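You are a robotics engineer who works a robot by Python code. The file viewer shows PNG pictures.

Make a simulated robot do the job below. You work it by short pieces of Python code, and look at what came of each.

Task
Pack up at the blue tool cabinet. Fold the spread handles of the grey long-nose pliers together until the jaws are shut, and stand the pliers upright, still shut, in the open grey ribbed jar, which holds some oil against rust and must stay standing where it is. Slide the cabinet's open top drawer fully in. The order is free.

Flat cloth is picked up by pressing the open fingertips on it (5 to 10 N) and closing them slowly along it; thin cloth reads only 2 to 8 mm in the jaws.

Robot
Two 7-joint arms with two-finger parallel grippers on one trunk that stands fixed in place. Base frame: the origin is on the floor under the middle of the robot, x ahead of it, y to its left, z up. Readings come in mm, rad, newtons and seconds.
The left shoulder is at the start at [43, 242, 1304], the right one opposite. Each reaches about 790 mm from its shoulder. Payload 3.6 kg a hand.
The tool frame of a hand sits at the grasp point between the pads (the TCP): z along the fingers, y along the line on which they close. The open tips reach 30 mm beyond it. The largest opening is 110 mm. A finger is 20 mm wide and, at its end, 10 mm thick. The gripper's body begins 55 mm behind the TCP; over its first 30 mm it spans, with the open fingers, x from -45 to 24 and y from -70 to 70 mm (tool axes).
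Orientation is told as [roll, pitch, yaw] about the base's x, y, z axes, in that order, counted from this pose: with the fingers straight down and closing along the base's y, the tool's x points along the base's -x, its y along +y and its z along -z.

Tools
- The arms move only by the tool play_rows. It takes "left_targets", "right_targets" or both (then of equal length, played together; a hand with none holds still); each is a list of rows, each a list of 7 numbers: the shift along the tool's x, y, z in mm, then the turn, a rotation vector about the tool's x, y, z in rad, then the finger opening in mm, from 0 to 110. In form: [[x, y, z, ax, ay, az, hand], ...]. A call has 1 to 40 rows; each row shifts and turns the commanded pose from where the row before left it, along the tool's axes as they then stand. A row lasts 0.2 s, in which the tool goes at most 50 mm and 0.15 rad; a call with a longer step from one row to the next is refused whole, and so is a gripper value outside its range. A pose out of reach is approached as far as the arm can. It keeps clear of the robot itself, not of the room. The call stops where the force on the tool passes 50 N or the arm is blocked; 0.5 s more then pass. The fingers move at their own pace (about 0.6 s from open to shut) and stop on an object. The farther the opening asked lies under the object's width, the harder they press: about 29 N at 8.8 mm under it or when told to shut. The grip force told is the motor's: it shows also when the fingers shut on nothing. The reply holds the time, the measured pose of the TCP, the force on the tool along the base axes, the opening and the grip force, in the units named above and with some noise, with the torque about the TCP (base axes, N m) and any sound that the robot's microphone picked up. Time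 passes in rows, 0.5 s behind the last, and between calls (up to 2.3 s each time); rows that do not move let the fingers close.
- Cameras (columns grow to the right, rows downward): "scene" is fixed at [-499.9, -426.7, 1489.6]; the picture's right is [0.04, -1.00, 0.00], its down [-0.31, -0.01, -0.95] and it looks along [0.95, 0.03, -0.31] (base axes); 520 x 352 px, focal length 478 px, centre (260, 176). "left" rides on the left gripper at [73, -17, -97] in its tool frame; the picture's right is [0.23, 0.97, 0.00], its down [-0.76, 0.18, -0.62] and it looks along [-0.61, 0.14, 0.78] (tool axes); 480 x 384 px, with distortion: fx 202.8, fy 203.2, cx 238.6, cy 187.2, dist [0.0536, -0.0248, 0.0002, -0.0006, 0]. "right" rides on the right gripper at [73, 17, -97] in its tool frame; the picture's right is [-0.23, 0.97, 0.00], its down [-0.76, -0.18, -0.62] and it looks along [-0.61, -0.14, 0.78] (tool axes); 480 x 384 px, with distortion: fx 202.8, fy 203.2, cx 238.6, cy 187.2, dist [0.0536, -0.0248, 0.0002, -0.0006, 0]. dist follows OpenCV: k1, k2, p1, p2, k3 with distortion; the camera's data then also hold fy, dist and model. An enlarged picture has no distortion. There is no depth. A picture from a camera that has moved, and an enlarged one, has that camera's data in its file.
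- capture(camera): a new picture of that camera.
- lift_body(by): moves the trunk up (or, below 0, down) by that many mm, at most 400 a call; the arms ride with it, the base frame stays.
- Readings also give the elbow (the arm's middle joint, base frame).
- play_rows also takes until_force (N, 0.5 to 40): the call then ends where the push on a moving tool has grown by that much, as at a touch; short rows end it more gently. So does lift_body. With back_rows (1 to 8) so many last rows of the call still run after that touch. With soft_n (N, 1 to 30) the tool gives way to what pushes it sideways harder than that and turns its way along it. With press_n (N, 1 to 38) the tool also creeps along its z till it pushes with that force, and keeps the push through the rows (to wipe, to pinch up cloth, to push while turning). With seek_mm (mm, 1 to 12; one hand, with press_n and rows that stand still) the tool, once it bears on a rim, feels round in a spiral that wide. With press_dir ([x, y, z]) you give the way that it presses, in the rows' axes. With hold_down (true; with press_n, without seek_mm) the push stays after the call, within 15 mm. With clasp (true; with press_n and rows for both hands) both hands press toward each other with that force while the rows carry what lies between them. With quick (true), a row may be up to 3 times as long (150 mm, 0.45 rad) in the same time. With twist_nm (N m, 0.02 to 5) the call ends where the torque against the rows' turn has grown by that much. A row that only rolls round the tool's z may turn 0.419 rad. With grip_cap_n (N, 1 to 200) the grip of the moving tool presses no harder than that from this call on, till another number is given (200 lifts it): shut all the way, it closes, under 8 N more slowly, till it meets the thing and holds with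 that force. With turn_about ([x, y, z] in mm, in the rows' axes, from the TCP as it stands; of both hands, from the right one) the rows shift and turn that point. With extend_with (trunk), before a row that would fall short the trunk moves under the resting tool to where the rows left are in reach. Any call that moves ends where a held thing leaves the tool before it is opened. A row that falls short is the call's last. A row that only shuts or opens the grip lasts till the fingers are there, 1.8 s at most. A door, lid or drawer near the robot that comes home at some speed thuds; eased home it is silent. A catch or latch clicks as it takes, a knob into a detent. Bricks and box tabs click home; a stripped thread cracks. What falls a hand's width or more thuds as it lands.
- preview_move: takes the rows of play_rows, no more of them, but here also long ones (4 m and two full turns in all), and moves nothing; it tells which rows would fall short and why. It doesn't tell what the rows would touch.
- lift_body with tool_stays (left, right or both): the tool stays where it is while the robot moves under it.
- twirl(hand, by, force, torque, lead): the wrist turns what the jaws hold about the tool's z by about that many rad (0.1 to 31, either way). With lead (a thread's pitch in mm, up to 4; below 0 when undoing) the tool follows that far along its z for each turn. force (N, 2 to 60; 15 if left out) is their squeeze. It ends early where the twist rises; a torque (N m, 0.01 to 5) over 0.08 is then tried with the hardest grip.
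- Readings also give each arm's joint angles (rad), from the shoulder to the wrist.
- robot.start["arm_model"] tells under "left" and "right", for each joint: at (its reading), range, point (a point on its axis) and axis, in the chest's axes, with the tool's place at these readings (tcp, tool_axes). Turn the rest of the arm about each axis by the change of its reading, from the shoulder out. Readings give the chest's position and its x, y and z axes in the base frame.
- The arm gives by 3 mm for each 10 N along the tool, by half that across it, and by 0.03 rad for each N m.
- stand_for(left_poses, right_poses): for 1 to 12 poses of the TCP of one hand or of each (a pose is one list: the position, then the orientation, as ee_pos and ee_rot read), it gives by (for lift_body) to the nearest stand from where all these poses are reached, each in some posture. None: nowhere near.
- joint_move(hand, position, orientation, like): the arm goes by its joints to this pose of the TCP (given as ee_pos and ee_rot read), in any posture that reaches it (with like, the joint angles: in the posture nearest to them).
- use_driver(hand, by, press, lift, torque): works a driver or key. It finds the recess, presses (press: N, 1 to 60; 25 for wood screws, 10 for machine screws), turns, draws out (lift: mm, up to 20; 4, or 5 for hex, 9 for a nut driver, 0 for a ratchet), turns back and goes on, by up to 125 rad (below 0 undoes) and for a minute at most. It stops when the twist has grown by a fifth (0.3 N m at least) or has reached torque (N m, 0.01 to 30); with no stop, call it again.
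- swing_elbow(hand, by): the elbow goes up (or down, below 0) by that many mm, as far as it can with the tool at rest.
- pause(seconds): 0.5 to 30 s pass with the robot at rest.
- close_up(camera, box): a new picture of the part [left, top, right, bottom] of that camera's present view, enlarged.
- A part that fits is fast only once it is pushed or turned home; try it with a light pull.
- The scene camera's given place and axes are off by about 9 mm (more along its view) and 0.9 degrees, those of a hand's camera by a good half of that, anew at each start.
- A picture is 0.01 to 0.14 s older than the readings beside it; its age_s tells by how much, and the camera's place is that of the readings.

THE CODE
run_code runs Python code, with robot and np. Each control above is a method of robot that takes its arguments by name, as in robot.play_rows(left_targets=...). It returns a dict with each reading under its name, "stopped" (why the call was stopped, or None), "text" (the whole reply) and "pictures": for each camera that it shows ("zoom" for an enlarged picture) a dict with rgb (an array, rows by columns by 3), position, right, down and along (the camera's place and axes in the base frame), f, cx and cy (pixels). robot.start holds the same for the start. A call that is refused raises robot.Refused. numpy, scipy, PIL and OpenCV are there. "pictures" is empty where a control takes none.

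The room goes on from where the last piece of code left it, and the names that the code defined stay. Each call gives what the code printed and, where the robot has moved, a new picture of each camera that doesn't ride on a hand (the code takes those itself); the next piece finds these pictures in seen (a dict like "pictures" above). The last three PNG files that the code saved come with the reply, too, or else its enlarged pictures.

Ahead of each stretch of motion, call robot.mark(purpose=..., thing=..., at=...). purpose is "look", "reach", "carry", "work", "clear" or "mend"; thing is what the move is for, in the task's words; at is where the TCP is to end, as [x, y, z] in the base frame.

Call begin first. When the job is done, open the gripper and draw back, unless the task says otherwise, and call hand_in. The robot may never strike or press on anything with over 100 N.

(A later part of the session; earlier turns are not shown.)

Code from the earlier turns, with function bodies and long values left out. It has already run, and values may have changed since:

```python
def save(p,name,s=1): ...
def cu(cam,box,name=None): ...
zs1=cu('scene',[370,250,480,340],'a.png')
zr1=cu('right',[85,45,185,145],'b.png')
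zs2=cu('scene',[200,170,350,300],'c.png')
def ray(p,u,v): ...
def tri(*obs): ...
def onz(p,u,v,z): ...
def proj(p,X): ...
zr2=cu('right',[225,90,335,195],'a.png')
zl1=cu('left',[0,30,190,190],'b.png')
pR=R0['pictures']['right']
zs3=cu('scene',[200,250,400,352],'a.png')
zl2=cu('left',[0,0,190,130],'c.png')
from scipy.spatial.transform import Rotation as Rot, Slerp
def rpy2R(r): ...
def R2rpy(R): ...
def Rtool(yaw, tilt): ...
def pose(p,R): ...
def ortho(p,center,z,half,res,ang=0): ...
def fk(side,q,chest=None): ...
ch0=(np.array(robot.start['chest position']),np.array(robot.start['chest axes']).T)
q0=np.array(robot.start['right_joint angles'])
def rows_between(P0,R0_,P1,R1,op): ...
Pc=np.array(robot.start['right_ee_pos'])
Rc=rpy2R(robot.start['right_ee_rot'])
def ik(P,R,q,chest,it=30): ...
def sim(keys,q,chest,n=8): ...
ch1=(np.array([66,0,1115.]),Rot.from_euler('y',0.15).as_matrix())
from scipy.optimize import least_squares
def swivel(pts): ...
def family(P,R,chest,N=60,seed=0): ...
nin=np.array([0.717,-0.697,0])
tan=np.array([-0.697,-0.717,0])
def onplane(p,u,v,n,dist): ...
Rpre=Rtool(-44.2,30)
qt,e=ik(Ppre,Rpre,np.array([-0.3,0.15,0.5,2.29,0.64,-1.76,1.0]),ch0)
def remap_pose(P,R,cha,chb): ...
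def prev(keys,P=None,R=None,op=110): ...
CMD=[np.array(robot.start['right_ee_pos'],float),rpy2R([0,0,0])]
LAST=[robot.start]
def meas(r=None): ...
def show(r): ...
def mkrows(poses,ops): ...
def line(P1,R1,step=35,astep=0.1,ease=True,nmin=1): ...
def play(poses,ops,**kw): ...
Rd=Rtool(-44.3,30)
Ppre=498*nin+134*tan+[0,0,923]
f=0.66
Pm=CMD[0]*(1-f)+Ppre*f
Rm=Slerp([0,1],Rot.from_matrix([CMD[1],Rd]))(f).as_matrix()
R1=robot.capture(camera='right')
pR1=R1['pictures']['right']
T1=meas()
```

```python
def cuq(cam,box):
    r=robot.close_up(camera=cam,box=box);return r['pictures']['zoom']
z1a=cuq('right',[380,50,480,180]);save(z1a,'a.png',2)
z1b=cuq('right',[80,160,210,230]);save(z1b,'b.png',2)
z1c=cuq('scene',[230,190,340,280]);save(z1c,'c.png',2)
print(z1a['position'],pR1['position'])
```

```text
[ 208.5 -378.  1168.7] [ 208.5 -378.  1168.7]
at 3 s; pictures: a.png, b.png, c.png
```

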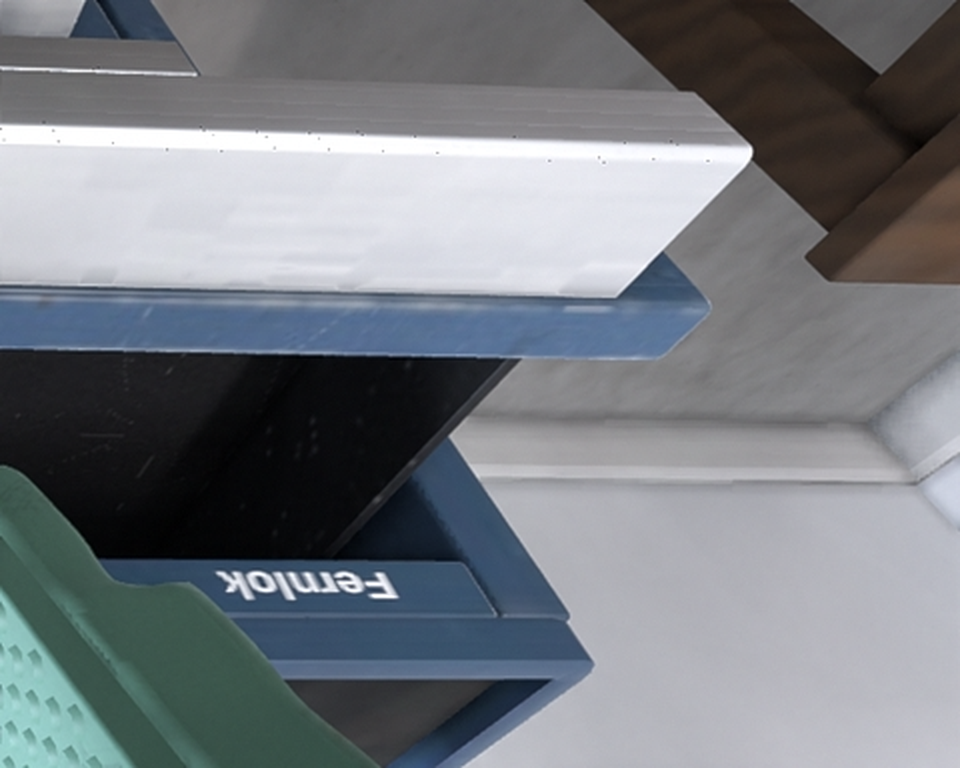

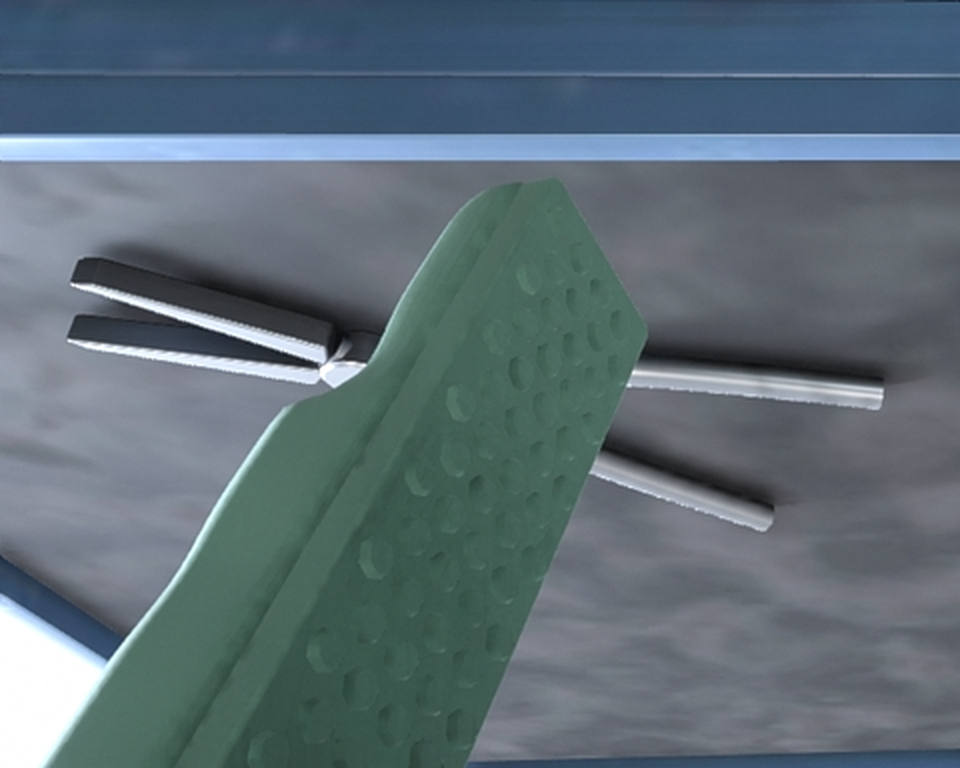

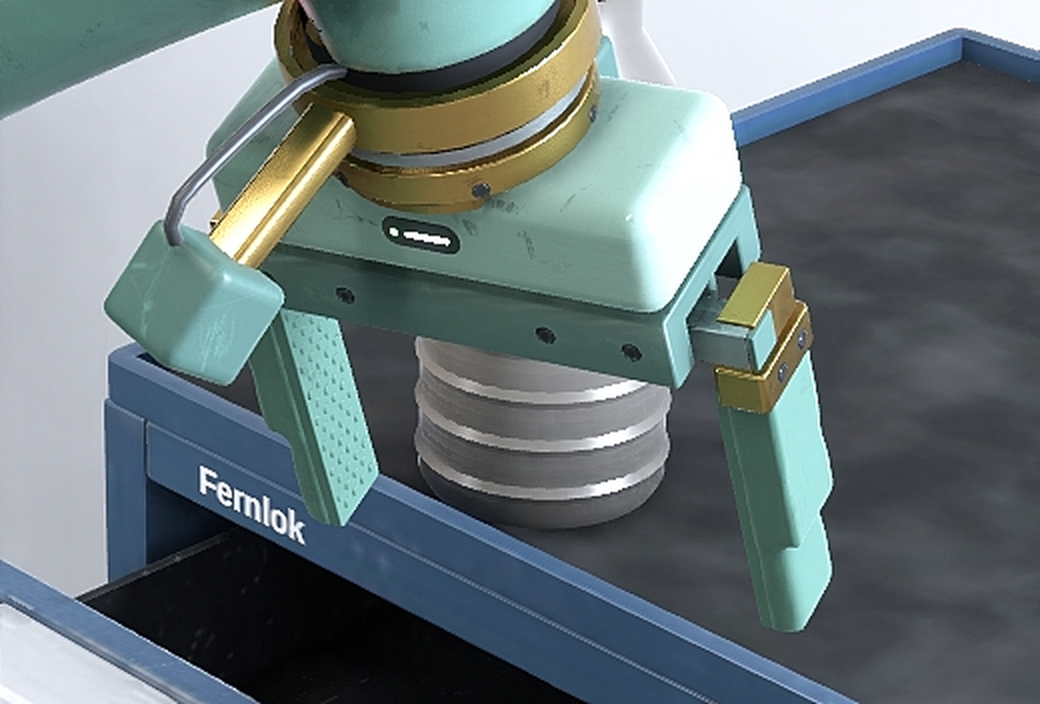

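```python
OBS=[] # (cam, pic, u, v, point name or known xyz)
def ob(cam,p,u,v,pt,s=1): OBS.append((cam,p,u/s,v/s,pt))
T0=meas(robot.start)
def tp(T,x): return T[0]+T[1]@np.array(x,float)
for n_,a,b in [('pivot',(301,203),(204,158)),('hA',(107,106),(378,279)),('hB',(246,86),(289,335)),('tipA',(346,279),(147,56)),('tipB',(396,270),(117,81))]:
    ob('s',zs1,*a,n_);ob('r',zr1,*b,n_)
for n_,a,b,c_ in [('FL',(145,178),(324,228),(311,218)),('jar',(297.5,45.5),(163,305),(38,176)),('dro',(93,252),(359,114),(355,156)),('dri',(104,247),(349,128),(348,161)),('handle',(79,275),(367,63),(363,119))]:
    ob('s',zs2,*a,n_);ob('r',zr2,*b,n_);ob('l',zl1,*c_,n_)
ob('s',zs2,441,65,'BL');ob('r',pR,230.2,231,'BL');ob('l',zl1,107,376,'BL')
ob('r',z1a,752,151,'handle',2);ob('r',z1a,710,306,'dro',2);ob('r',z1a,661,359,'dri',2);ob('r',z1a,594,664,'FL',2)
ob('r',z1a,694,92,'lip',2);ob('s',zs3,22,163,'lip')
ob('r',z1b,883,393,'hA',2);ob('r',z1b,771,518,'hB',2);ob('r',z1b,71,283,'tipA',2);ob('r',z1b,68,341,'tipB',2)
ob('r',z1b,558,179,tp(T1,[10,-55,30]),2);ob('r',z1b,648,330,tp(T1,[-10,-55,30]),2)
ob('r',zr2,380,151,tp(T0,[10,55,30]));ob('r',zr2,380,248,tp(T0,[-10,55,30]))
ob('s',z1c,343,527,tp(T1,[10,55,30]),2);ob('s',z1c,379,474,tp(T1,[-10,55,30]),2);ob('s',z1c,760,626,tp(T1,[10,-55,30]),2)
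CAL={'s':np.zeros(6),'r':np.zeros(6),'l':np.zeros(6)}
def corr(cam,p,c=None):
    c=CAL[cam] if c is None else c
    A=np.array([p['right'],p['down'],p['along']]).T
    B=A@Rot.from_rotvec(c[3:]).as_matrix()
    q=dict(p);q['position']=np.array(p['position'])+A@c[:3];q['right'],q['down'],q['along']=B.T
    return q
PTS={}
def ba(verbose=True):
    names=sorted({o[4] for o in OBS if isinstance(o[4],str)})
    X0=[tri(*[(o[1],o[2],o[3]) for o in OBS if isinstance(o[4],str) and o[4]==n])[0] for n in names]
    loc=[]
    for cam,p,u,v,pt in OBS:
        A=np.array([p['right'],p['down'],p['along']]).T;o,d=ray(p,u,v);loc.append((A,o,np.linalg.solve(A,d)))
    sig={'s':[6,6,9,.01,.01,.01],'r':[3,3,5,.006,.006,.006],'l':[3,3,5,.006,.006,.006]}
    def res(x,raw=False):
        cs=dict(zip('srl',x[:18].reshape(3,6)));X=dict(zip(names,x[18:].reshape(-1,3)));out=[]
        Rs={k:Rot.from_rotvec(c[3:]).as_matrix() for k,c in cs.items()}
        for (cam,p,u,v,pt),(A,o,dl) in zip(OBS,loc):
            P=X[pt] if isinstance(pt,str) else pt
            oo=o+A@cs[cam][:3];d=A@Rs[cam]@dl;d/=np.linalg.norm(d);w=P-oo;e=w-d*(w@d)
            out.append(e if raw else e/(0.4+np.linalg.norm(w)*(1.0/p['f'])))
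        if raw: return out
        return np.r_[np.concatenate(out),np.concatenate([cs[k]/sig[k] for k in 'srl'])]
    s=least_squares(res,np.r_[np.zeros(18),np.concatenate(X0)],x_scale='jac')
    for k,c in zip('srl',s.x[:18].reshape(3,6)): CAL[k]=c;print(k,c[:3].round(1),np.degrees(c[3:]).round(2))
    sd=np.sqrt(np.diag(np.linalg.inv(s.jac.T@s.jac)))[18:].reshape(-1,3)
    for n,X,e in zip(names,s.x[18:].reshape(-1,3),sd): PTS[n]=X;print(n,X.round(1),'+-',e.round(1),'n',(X@nin).round(1))
    if verbose: print([(o[0],o[4] if isinstance(o[4],str) else 'k',round(float(np.linalg.norm(e)),1)) for o,e in zip(OBS,res(s.x,True))])
ba()
for T,p in ((T0,pR),(T1,pR1)): print(T[1].T@(p['position']-T[0]),T[1].T@p['along'])
```

```text
s [-5.9 -3.5  2.6] [0.43 0.27 0.03]
r [ 2.1 -3.2  6.7] [-0.17 -0.27  0.67]
l [-0.9  0.2 -1.4] [ 0.09 -0.15 -0.1 ]
BL [ 936.9 -635.   971.7] +- [6.4 3.5 3.8] n 1114.4
FL [ 620.2 -315.3  970.4] +- [2.3 1.3 1.8] n 664.4
dri [ 555.8 -283.   931.6] +- [2.2 1.3 1.9] n 595.8
dro [ 546.7 -274.1  930.6] +- [2.2 1.3 1.9] n 583.0
hA [ 427.9 -664.1  966.7] +- [1.5 1.6 1.3] n 769.6
hB [ 451.6 -746.8  967.3] +- [1.6 1.9 1.4] n 844.3
handle [ 506.7 -266.3  928. ] +- [2.  1.2 1.9] n 548.9
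jar [ 555.8 -454.6 1126.9] +- [2.  1.2 1.8] n 715.4
lip [ 502.7 -267.8  910. ] +- [6.2 2.1 4.8] n 547.1
pivot [ 326.1 -737.5  972.3] +- [1.8 1.7 1.7] n 747.8
tipA [ 266.7 -740.1  969.6] +- [1.2 1.6 1.2] n 707.1
tipB [ 274.  -765.9  970.1] +- [1.3 1.7 1.2] n 730.3
[('s', 'pivot', 0.0), ('r', 'pivot', 0.0), ('s', 'hA', 0.4), ('r', 'hA', 0.7), ('s', 'hB', 0.5), ('r', 'hB', 1.1), ('s', 'tipA', 0.3), ('r', 'tipA', 0.6), ('s', 'tipB', 0.3), ('r', 'tipB', 0.6), ('s', 'FL', 0.7), ('r', 'FL', 1.2), ('l', 'FL', 1.7), ('s', 'jar', 0.3), ('r', 'jar', 0.3), ('l', 'jar', 0.6), ('s', 'dro', 0.5), ('r', 'dro', 1.5), ('l', 'dro', 1.9), ('s', 'dri', 1.0), ('r', 'dri', 1.5), ('l', 'dri', 0.1), ('s', 'handle', 0.8), ('r', 'handle', 0.9), ('l', 'handle', 1.1), ('s', 'BL', 0.4), ('r', 'BL', 4.1), ('l', 'BL', 0.5), ('r', 'handle', 0.9), ('r', 'dro', 0.7), ('r', 'dri', 1.4), ('r', 'FL', 0.8), ('r', 'lip', 0.6), ('s', 'lip', 0.9), ('r', 'hA', 0.4), ('r', 'hB', 0.8), ('r', 'tipA', 0.4), ('r', 'tipB', 0.4), ('r', 'k', 1.5), ('r', 'k', 0.6), ('r', 'k', 0.8), ('r', 'k', 1.2), ('s', 'k', 0.6), ('s', 'k', 0.4), ('s', 'k', 0.5)]
[ 76.08432383  17.17770663 -98.4933605 ] [-0.60667869 -0.13852485  0.78274599]
[ 73.89372727  17.4306486  -98.33996929] [-0.60686788 -0.14275651  0.78190335]
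at 3 s; pictures: none, as the robot has not moved
```

```python
al=np.array([-0.6068,-0.1406,0.7823]);al/=np.linalg.norm(al);rt=np.cross(al,[0,0,1.]);rt/=np.linalg.norm(rt);dn=np.cross(al,rt)
MNT=np.array([rt,dn,al]).T;print(MNT.T.round(3))
def hand_from(p):
    A=Rot.from_matrix(np.array([p['right'],p['down'],p['along']]).T).as_matrix()
    R=A@MNT.T;return np.array(p['position'])-R@np.array([73,17,-97.]),R
H0=hand_from(pR);H1=hand_from(pR1);print(H0[0],T0[0],H1[0],T1[0],fk('right',np.array(LAST[0]['right_joint angles']),(np.array(LAST[0]['chest position']),np.array(LAST[0]['chest axes']).T))[0])
OBS=[o for o in OBS if isinstance(o[4],str)]
ob('r',z1b,558,179,tp(H1,[10,-55,30]),2);ob('r',z1b,648,330,tp(H1,[-10,-55,30]),2)
ob('r',zr2,380,151,tp(H0,[10,55,30]));ob('r',zr2,380,248,tp(H0,[-10,55,30]))
ob('s',z1c,343,527,tp(H1,[10,55,30]),2);ob('s',z1c,379,474,tp(H1,[-10,55,30]),2);ob('s',z1c,760,626,tp(H1,[10,-55,30]),2)
ba()
```

```text
[[-0.226  0.974  0.   ]
 [-0.762 -0.177 -0.623]
 [-0.607 -0.141  0.782]]
[ 339.29898804 -455.76494222 1443.93364161] [ 342.4 -456.2 1442.5] [ 287.56362226 -444.87793875 1103.10057208] [ 288.6 -445.7 1102.1] [ 287.48275637 -445.68580411 1100.65154055]
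s [-3.7 -6.1 -0.3] [ 0.32  0.06 -0.  ]
r [ 1.7 -4.   4.4] [-0.23 -0.06  0.5 ]
l [ 0.3  0.1 -2.7] [ 0.13 -0.01 -0.1 ]
BL [ 936.1 -631.9  971.7] +- [6.4 3.4 3.8] n 1111.6
FL [ 619.  -312.7  970.6] +- [2.3 1.3 1.8] n 661.8
dri [ 554.3 -280.6  931.7] +- [2.2 1.3 1.9] n 593.1
dro [ 545.2 -271.7  930.6] +- [2.2 1.3 1.9] n 580.3
hA [ 427.9 -663.2  966.9] +- [1.5 1.6 1.3] n 769.0
hB [ 452.  -746.   967.5] +- [1.6 1.9 1.4] n 844.0
handle [ 505.1 -264.   928.1] +- [2.1 1.2 1.9] n 546.2
jar [ 555.  -452.9 1127.4] +- [2.  1.2 1.8] n 713.6
lip [ 498.8 -266.1  911.6] +- [6.2 2.1 4.8] n 543.1
pivot [ 326.  -737.1  972.7] +- [1.8 1.7 1.7] n 747.5
tipA [ 266.6 -740.   970.1] +- [1.2 1.6 1.2] n 706.9
tipB [ 274.  -765.7  970.6] +- [1.3 1.7 1.2] n 730.2
[('s', 'pivot', 0.0), ('r', 'pivot', 0.0), ('s', 'hA', 0.4), ('r', 'hA', 0.9), ('s', 'hB', 0.3), ('r', 'hB', 1.3), ('s', 'tipA', 0.2), ('r', 'tipA', 0.7), ('s', 'tipB', 0.3), ('r', 'tipB', 0.6), ('s', 'FL', 0.6), ('r', 'FL', 1.2), ('l', 'FL', 1.7), ('s', 'jar', 0.1), ('r', 'jar', 0.3), ('l', 'jar', 0.7), ('s', 'dro', 0.3), ('r', 'dro', 1.2), ('l', 'dro', 2.2), ('s', 'dri', 0.8), ('r', 'dri', 1.3), ('l', 'dri', 0.3), ('s', 'handle', 1.1), ('r', 'handle', 0.6), ('l', 'handle', 1.0), ('s', 'BL', 0.4), ('r', 'BL', 2.7), ('l', 'BL', 0.4), ('r', 'handle', 0.7), ('r', 'dro', 0.4), ('r', 'dri', 1.0), ('r', 'FL', 0.4), ('r', 'lip', 0.6), ('s', 'lip', 0.9), ('r', 'hA', 0.5), ('r', 'hB', 0.8), ('r', 'tipA', 0.4), ('r', 'tipB', 0.4), ('r', 'k', 0.8), ('r', 'k', 0.5), ('r', 'k', 0.2), ('r', 'k', 0.5), ('s', 'k', 0.2), ('s', 'k', 0.8), ('s', 'k', 0.7)]
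at 3 s; pictures: none, as the robot has not moved
```

```python
Rd=Rtool(-44.3,25);Ppre=506*nin+134*tan+[0,0,940]
robot.mark(purpose='reach',thing="the cabinet's open top drawer",at=[float(x) for x in Ppre.round()])
ps=line(Ppre,Rd,40,0.1);print(robot.preview_move(right_targets=mkrows(ps,110))['text'])
r=play(ps,110)
R2=robot.capture(camera='right');pR2=R2['pictures']['right'];save(pR2,'r.png',2)
z2c=cuq('scene',[200,240,350,352]);save(z2c,'c.png',2)
```

```text
right hand would fall short: row 3, 4, 5, 6 (row 3: the arm would meet the robot's body; short by 34.0 mm and 0.052 rad; another posture of the arm reaches the last pose; with extend_with the robot looks for a place from which the rows are in reach)
stopped: None
   time: 3.5
   right_ee_pos: [282.6, -447.0, 1056.2]
   right_ee_rot: [-0.036, -0.372, -0.57]
   right_wrist_force: [-0.2, -1.2, 0.0]
   right_wrist_torque: [0.01, 0.0, 0.02]
   right_opening: 110.1
   right_grip_force: 0.0
   right_joint angles: [0.709, -0.335, 1.098, 2.459, 1.395, 2.67, 1.08]
   right_elbow: [235.2, -163.0, 1070.7]
   right hand out of reach, approached as far as the arm can: row 3 (row 3: the arm would meet the robot's body; short by 36.0 mm and 0.052 rad)
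   right joints allow a turn about the tool's z of: [1.92, -4.014]
   trunk travel left (down, up): [-418.0, 345.0]
   chest position: [22.6, -0.6, 1303.5]
   chest axes: [[0.9981, 0.0001, -0.0623], [0.0, 1.0, 0.0003], [0.0623, -0.0003, 0.9981]]
err [ 13.2   1.8 116.2] [0.0141 0.0711 0.1889]
at 4 s; pictures: scene, r.png, c.png
```

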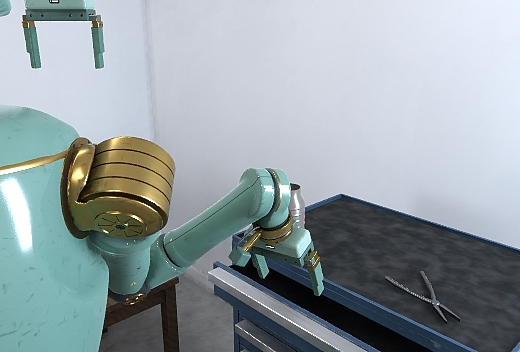

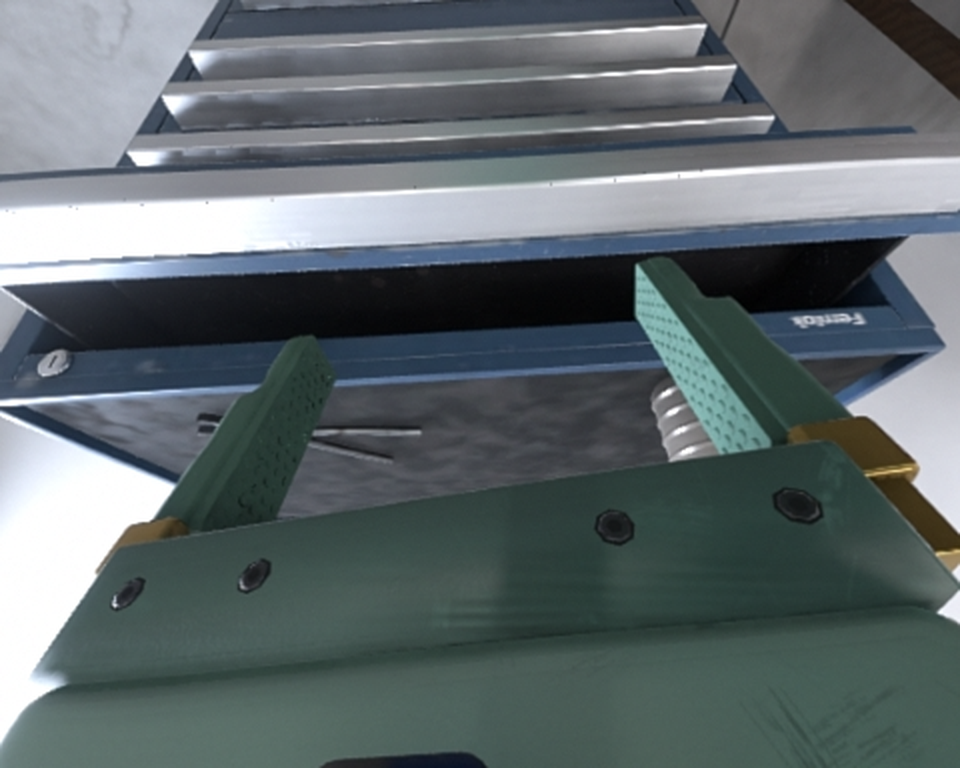

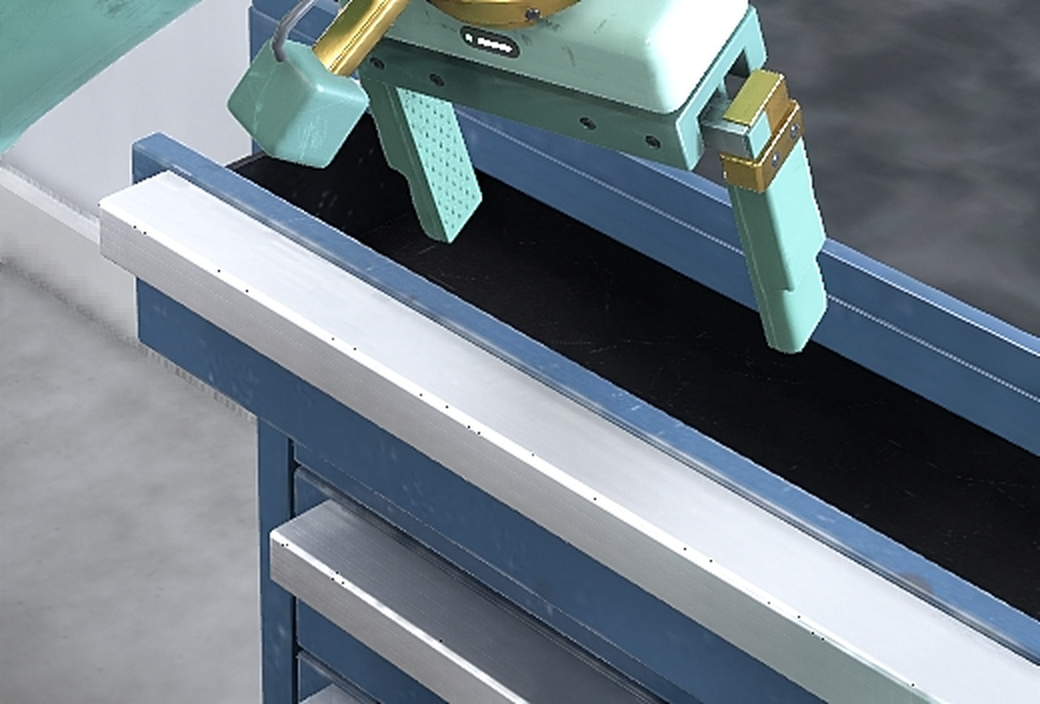

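```python
CMD[0],CMD[1]=meas()
def play(poses,ops,check=True,**kw):
    rows=mkrows(poses,ops)
    if check:
        t=robot.preview_move(right_targets=rows)['text']
        if 'every row is in reach' not in t: raise RuntimeError(t)
    r=robot.play_rows(right_targets=rows,**kw);show(r)
    if r['stopped'] is None and 'out of reach' not in r['text']: CMD[0],CMD[1]=np.array(poses[-1][0],float),poses[-1][1]
    else: CMD[0],CMD[1]=meas(r);print('CMD reset')
    P,R=meas(r);print('err',(P-CMD[0]).round(1),Rot.from_matrix(R@CMD[1].T).as_rotvec().round(4))
    return r
def chain(keys,step=45,astep=0.13):
    sv=list(CMD);out=[]
    for p,r in keys:
        out+=line(p,r,step,astep,ease=False);CMD[0],CMD[1]=np.array(p,float),r
    CMD[0],CMD[1]=sv;return out
for tt in (134,170,210,250):
    for tl in (10,20,25):
        Rd=Rtool(-44.3,tl);Pp=508*nin+tt*tan+[0,0,942]
        ps=line(Pp,Rd,40,0.1)+[(Pp+nin*k*25,Rd) for k in range(1,5)]
        print(tt,tl,robot.preview_move(right_targets=mkrows(ps,110))['text'])
```

```text
134 10 right hand would fall short: row 1, 2, 3, 4 (row 1: the arm would meet the robot's body; short by 20.0 mm and 0.052 rad; another posture of the arm reaches the last pose; with extend_with the robot looks for a place from which the rows are in reach)
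134 20 right hand would fall short: row 1, 2, 3, 4 (row 1: the arm would meet the robot's body; short by 21.0 mm and 0.035 rad; another posture of the arm reaches the last pose; with extend_with the robot looks for a place from which the rows are in reach)
134 25 right hand would fall short: row 1, 2, 3, 4 (row 1: the arm would meet the robot's body; short by 21.0 mm and 0.035 rad; another posture of the arm reaches the last pose; with extend_with the robot looks for a place from which the rows are in reach)
170 10 every row is in reach
170 20 right hand would fall short: row 2, 3, 4, 5 (row 2: the arm would meet the robot's body; short by 26.0 mm and 0.035 rad; another posture of the arm reaches the last pose; with extend_with the robot looks for a place from which the rows are in reach)
170 25 right hand would fall short: row 1, 2, 3, 4, 5 (row 1: the arm would meet the robot's body; short by 16.0 mm and 0.017 rad; another posture of the arm reaches the last pose; with extend_with the robot looks for a place from which the rows are in reach)
210 10 every row is in reach
210 20 every row is in reach
210 25 every row is in reach
250 10 every row is in reach
250 20 every row is in reach
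250 25 every row is in reach
at 4 s; pictures: scene
```

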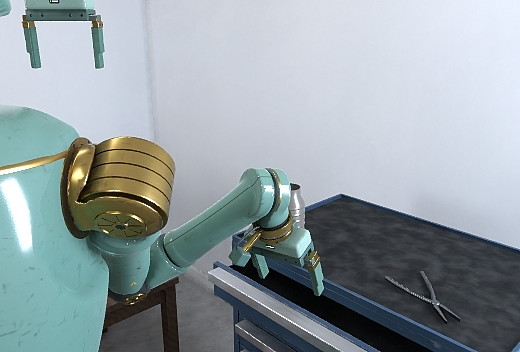

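```python
Rd=Rtool(-44.3,15);Ppre=511*nin+210*tan+[0,0,943]
for psi in (-15,0,17,35):
    k1=[(Ppre,Rd),(Ppre+nin*100,Rd),(Ppre+nin*80+[0,0,100],Rtool(-30,12)),([385,-660,1080],Rtool(17,3))]
    k2=[([385,-660,1080],Rtool(17,3)),([428,-708,992],Rtool(17,3)),([400,-690,1130],Rtool(17,45)),([450,-580,1320],Rtool(psi,90)),([532,-458,1320],Rtool(psi,90)),([532,-458,1140],Rtool(psi,90)),([480,-460,1180],Rtool(psi,90))]
    ps=chain(k1+[remap_pose(p,r,ch1,ch0) for p,r in k2],55,0.2)
    print(psi,len(ps),robot.preview_move(right_targets=mkrows(ps,110))['text'])
robot.mark(purpose='reach',thing="the cabinet's open top drawer",at=[float(x) for x in Ppre.round()])
r=play(line(Ppre,Rd,40,0.1),110)
R3=robot.capture(camera='right');pR3=R3['pictures']['right'];save(pR3,'r.png',2)
z3c=cuq('scene',[250,250,400,352]);save(z3c,'c.png',2)
```

```text
-15 37 every row is in reach
0 37 every row is in reach
17 37 every row is in reach
35 37 every row is in reach
stopped: None
   time: 5.3
   right_ee_pos: [221.4, -508.1, 942.6]
   right_ee_rot: [0.0, -0.263, -0.773]
   right_wrist_force: [0.2, 0.5, -0.1]
   right_wrist_torque: [-0.01, 0.03, 0.0]
   right_opening: 110.1
   right_grip_force: 0.0
   right_joint angles: [0.517, -0.22, 1.386, 2.201, 1.953, 2.311, 1.518]
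   right_elbow: [181.1, -202.0, 1029.5]
   right joints allow a turn about the tool's z of: [1.745, -5.76]
   trunk travel left (down, up): [-418.0, 345.0]
   chest position: [22.7, -1.2, 1303.9]
   chest axes: [[0.998, 0.0, -0.0631], [0.0, 1.0, 0.0001], [0.0631, -0.0001, 0.998]]
err [ 1.4 -1.4 -0.4] [-0.0008 -0.0009  0.0002]
at 5 s; pictures: scene, r.png, c.png
```

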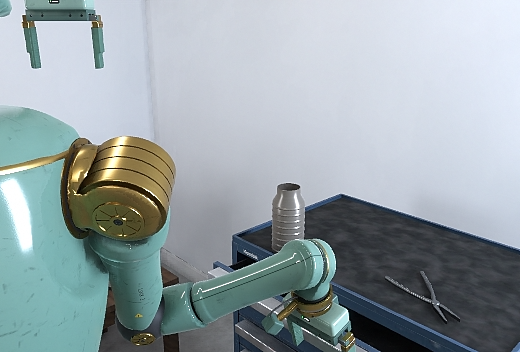

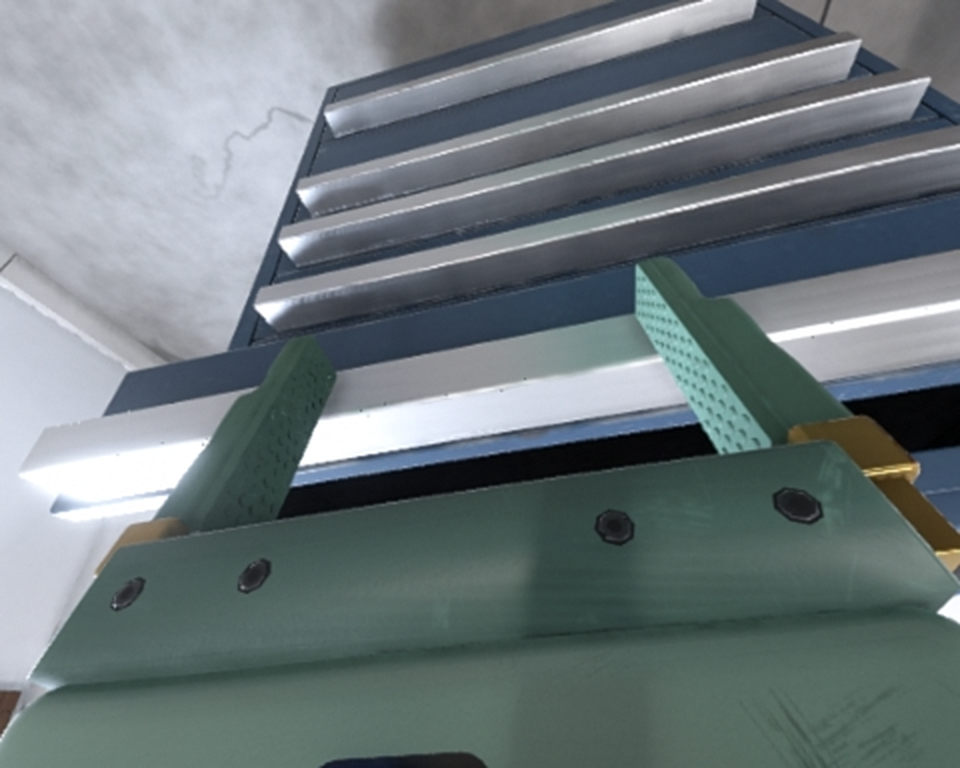

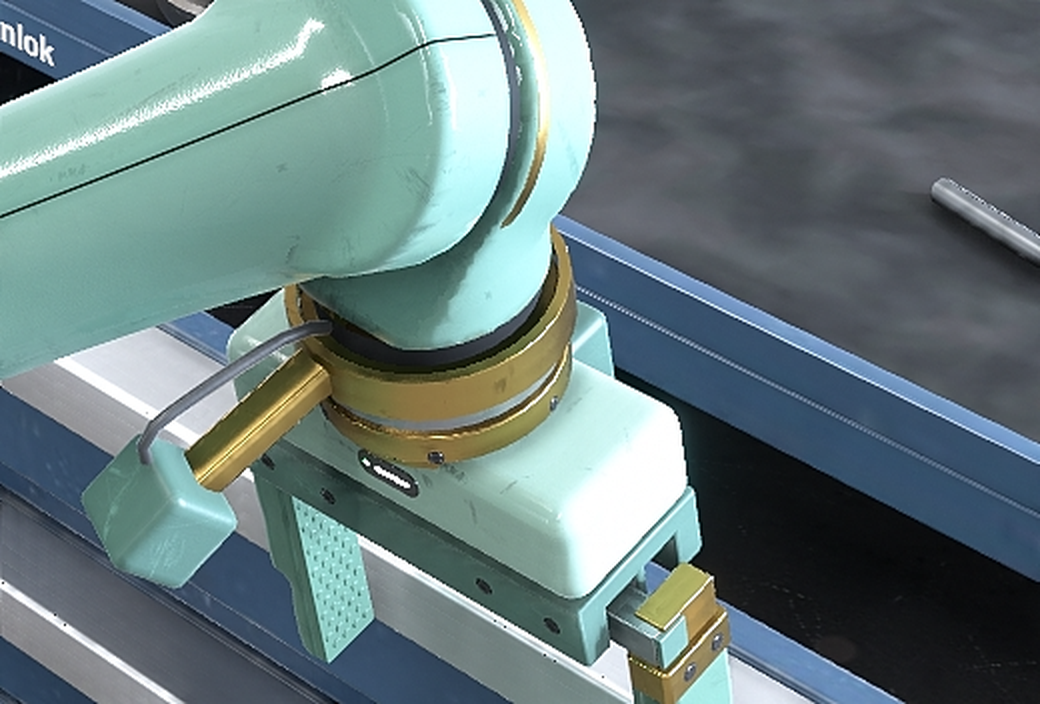

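```python
ns=[520,530,545,560,575,590,596,600,603,606,608,610,612,614,616,618,620]
ps=[(n*nin+210*tan+[0,0,943],Rd) for n in ns]
robot.mark(purpose='work',thing="the cabinet's open top drawer",at=[float(x) for x in (610*nin+210*tan+[0,0,943]).round()])
r=play(ps,110,until_force=25)
print('n',meas()[0]@nin)
R4=robot.capture(camera='right');save(R4['pictures']['right'],'r.png',2)
save(cuq('left',[70,10,200,140]),'l.png',2)
save(cuq('scene',[215,220,315,320]),'c.png',2)
```

```text
stopped: stopped in row 16 (right hand): the force on the tool changed by as much as was asked; the commanded pose now lies on the row's line, as far along as the tool got
   time: 11.0
   right_ee_pos: [289.0, -572.3, 943.1]
   right_ee_rot: [-0.006, -0.251, -0.784]
   right_wrist_force: [-7.0, 8.3, 1.2]
   right_wrist_torque: [0.08, 0.27, -0.25]
   right_opening: 110.1
   right_grip_force: 0.1
   right_joint angles: [0.654, -0.023, 1.316, 1.855, 1.934, 2.157, 1.707]
   right_elbow: [223.2, -265.6, 1046.3]
   right joints allow a turn about the tool's z of: [1.396, -5.585]
   trunk travel left (down, up): [-418.0, 345.0]
   chest position: [22.9, 1.3, 1303.8]
   chest axes: [[0.9981, 0.0002, -0.0621], [-0.0003, 1.0, -0.0006], [0.0621, 0.0006, 0.9981]]
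   heard: click
   stopped in row 16 (right hand): the force on the tool changed by as much as was asked; the commanded pose now lies on the row's line, as far along as the tool got
CMD reset
err [0. 0. 0.] [0. 0. 0.]
n 606.1061
at 11 s; pictures: scene, r.png, l.png, c.png
```

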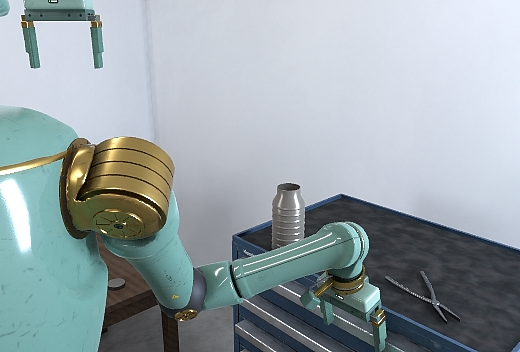

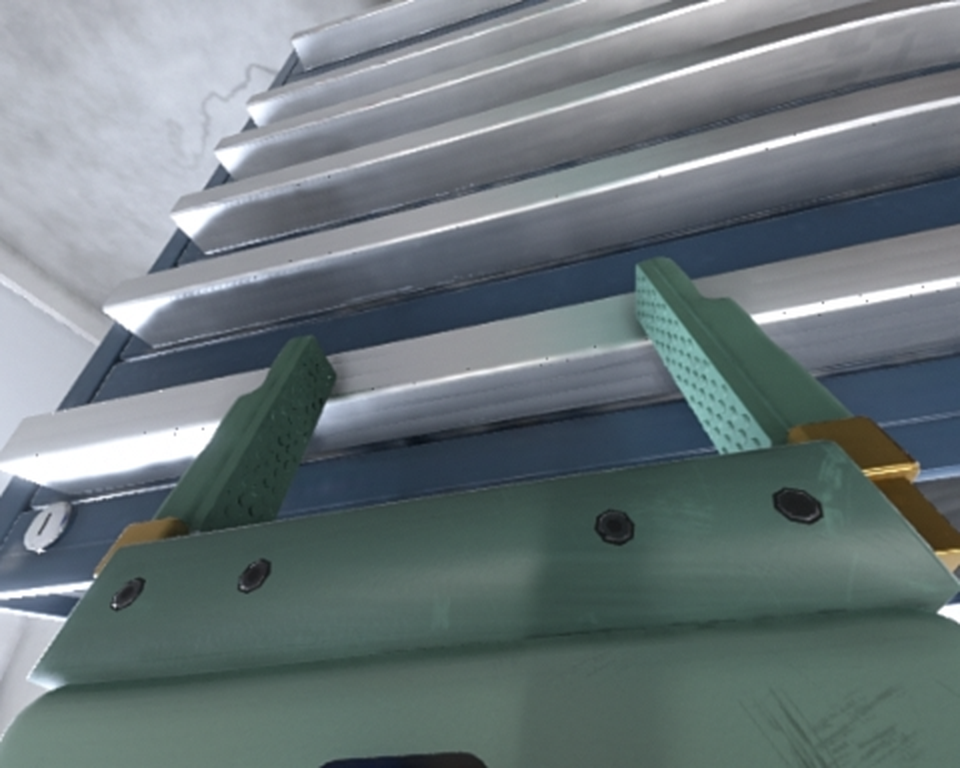

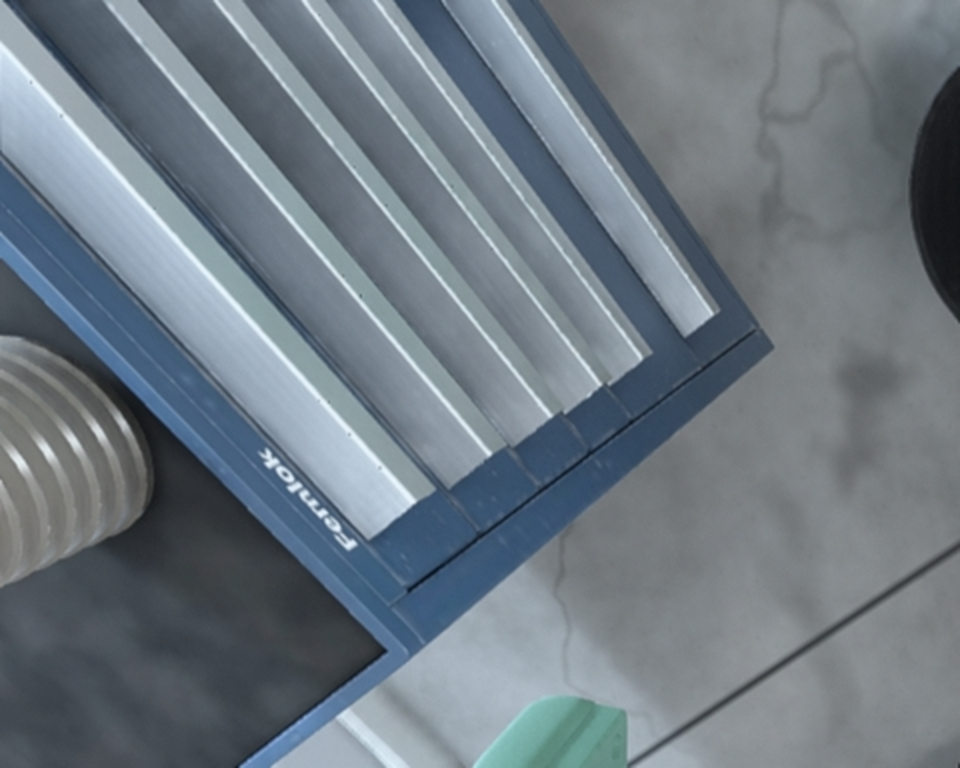

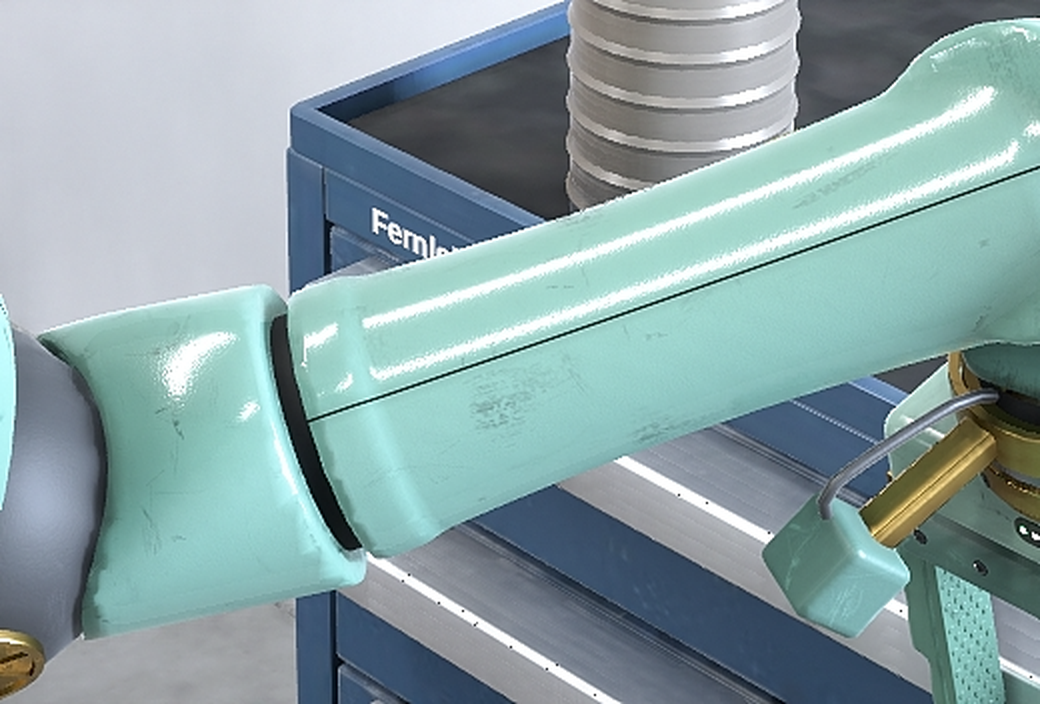

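```python
from math import comb
def bez(ctrl,R1,n,o0=0.0,o1=1.0):
    C=np.array([CMD[0]]+[np.array(c,float) for c in ctrl]);m=len(C)-1
    sl=Slerp([0,1],Rot.from_matrix([CMD[1],R1]));out=[]
    for t in np.linspace(0,1,n+1)[1:]:
        u=0.4*t+0.6*(3*t*t-2*t**3)
        P=sum(comb(m,i)*u**i*(1-u)**(m-i)*C[i] for i in range(m+1))
        w=np.clip((t-o0)/(o1-o0),0,1);w=float(np.clip(0.5*w+0.5*(3*w*w-2*w**3),0,1))
        out.append((P,sl(w).as_matrix()))
    return out
Ph=np.array([412,-690,1072.]);Rh=Rtool(16.5,0)
ps=bez([CMD[0]-nin*40+[0,0,90],CMD[0]+[20,-15,150],Ph],Rh,13,0.12,1)
for P,R in ps:
    tips=[P+R@np.array([x,y,30]) for x in(-10,10) for y in(-65,65)]
    print(P.round(),'max n',max(t@nin for t in tips).round(),'min z',min(t[2] for t in tips).round())
print(np.array([[np.linalg.norm(x[:3]),np.linalg.norm(x[3:6])] for x in mkrows(ps,110)]).max(0))
ok=all(not((t@nin>626 and t[2]<935) or (t@nin>650 and t[2]<990)) for P,R in ps for t in [P+R@np.array([x,y,30]) for x in(-10,10) for y in(-65,65)])
print(ok)
if ok:
    robot.mark(purpose='reach',thing="the grey long-nose pliers",at=[float(x) for x in Ph])
    r=play(ps,110)
    R5=robot.capture(camera='right');pR5=R5['pictures']['right'];save(pR5,'r.png',2)
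    save(cuq('scene',[215,220,315,320]),'c.png',2)
```

```text
[ 286. -569.  954.] max n 620.0 min z 922.0
[ 283. -566.  969.] max n 615.0 min z 937.0
[ 281. -564.  987.] max n 616.0 min z 954.0
[ 282. -565. 1006.] max n 622.0 min z 973.0
[ 286. -569. 1025.] max n 634.0 min z 991.0
[ 295. -577. 1042.] max n 651.0 min z 1008.0
[ 308. -589. 1056.] max n 674.0 min z 1022.0
[ 324. -604. 1066.] max n 702.0 min z 1033.0
[ 343. -623. 1073.] max n 733.0 min z 1040.0
[ 363. -642. 1076.] max n 764.0 min z 1044.0
[ 383. -661. 1076.] max n 794.0 min z 1045.0
[ 400. -678. 1074.] max n 819.0 min z 1044.0
[ 412. -690. 1072.] max n 838.0 min z 1042.0
[28.10575232  0.11978443]
True
stopped: None
   time: 14.1
   right_ee_pos: [412.8, -688.8, 1075.1]
   right_ee_rot: [-0.008, -0.006, 0.295]
   right_wrist_force: [-1.0, -0.2, -0.3]
   right_wrist_torque: [0.0, -0.04, -0.03]
   right_opening: 110.1
   right_grip_force: 0.1
   right_joint angles: [1.286, 0.564, 1.117, 0.759, 1.491, 2.18, 0.895]
   right_elbow: [283.4, -432.9, 1229.7]
   right joints allow a turn about the tool's z of: [2.094, -3.84]
   trunk travel left (down, up): [-418.0, 345.0]
   chest position: [23.1, -0.3, 1303.3]
   chest axes: [[0.998, 0.0, -0.0631], [0.0, 1.0, 0.0003], [0.0631, -0.0003, 0.998]]
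err [0.8 1.2 3.1] [-0.0059 -0.008   0.007 ]
at 14 s; pictures: scene, r.png, c.png
```

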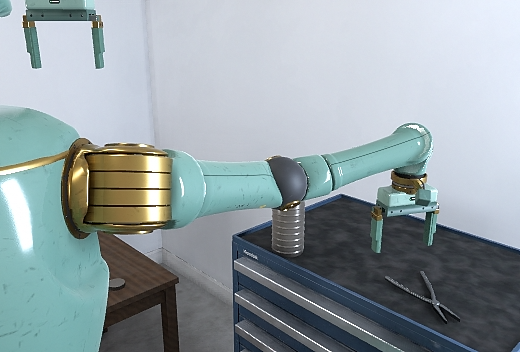

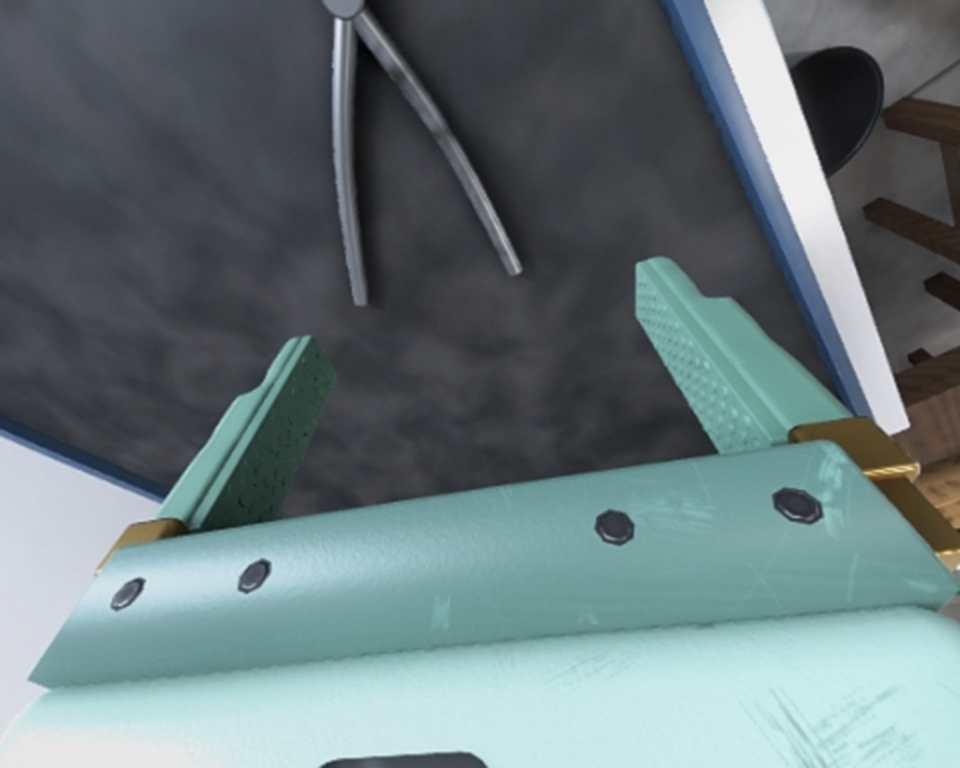

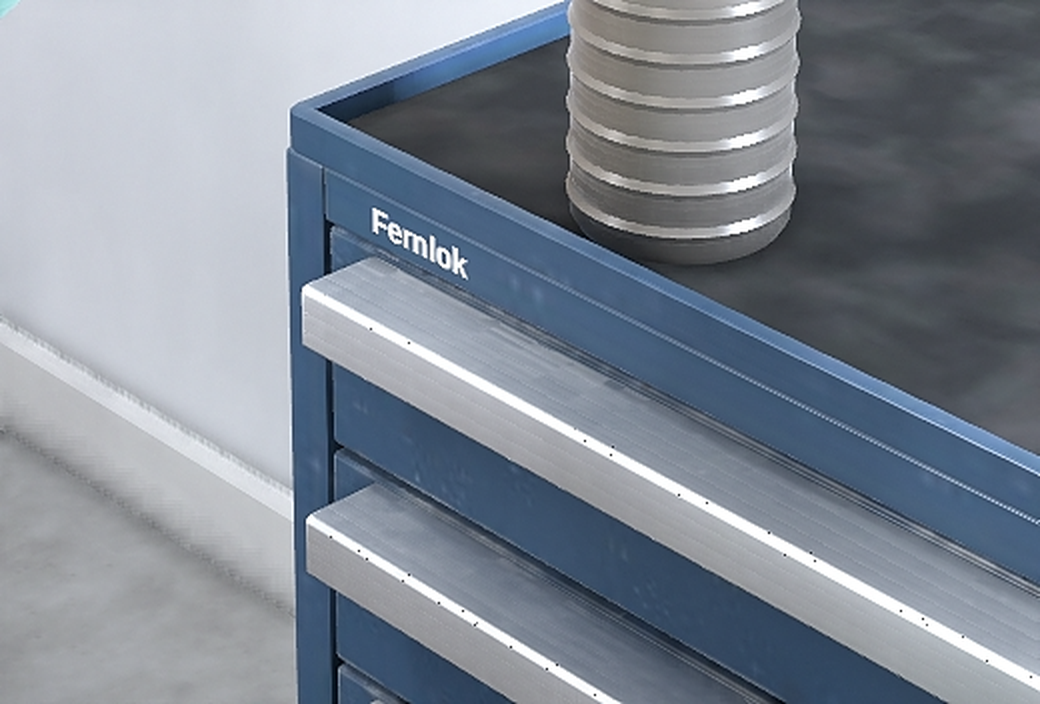

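```python
z5a=cuq('right',[160,105,280,175]);save(z5a,'a.png',2)
z5b=cuq('right',[140,0,280,160]);save(z5b,'b.png',2)
z5c=cuq('scene',[360,225,470,330]);save(z5c,'c.png',2)
H5=hand_from(z5a);print(H5[0],meas()[0],R2rpy(H5[1]))
```

```text
[ 410.83307104 -687.84069347 1075.06325367] [ 412.8 -688.8 1075.1] [-0.00606971 -0.00625194  0.29616833]
at 14 s; pictures: a.png, b.png, c.png
```

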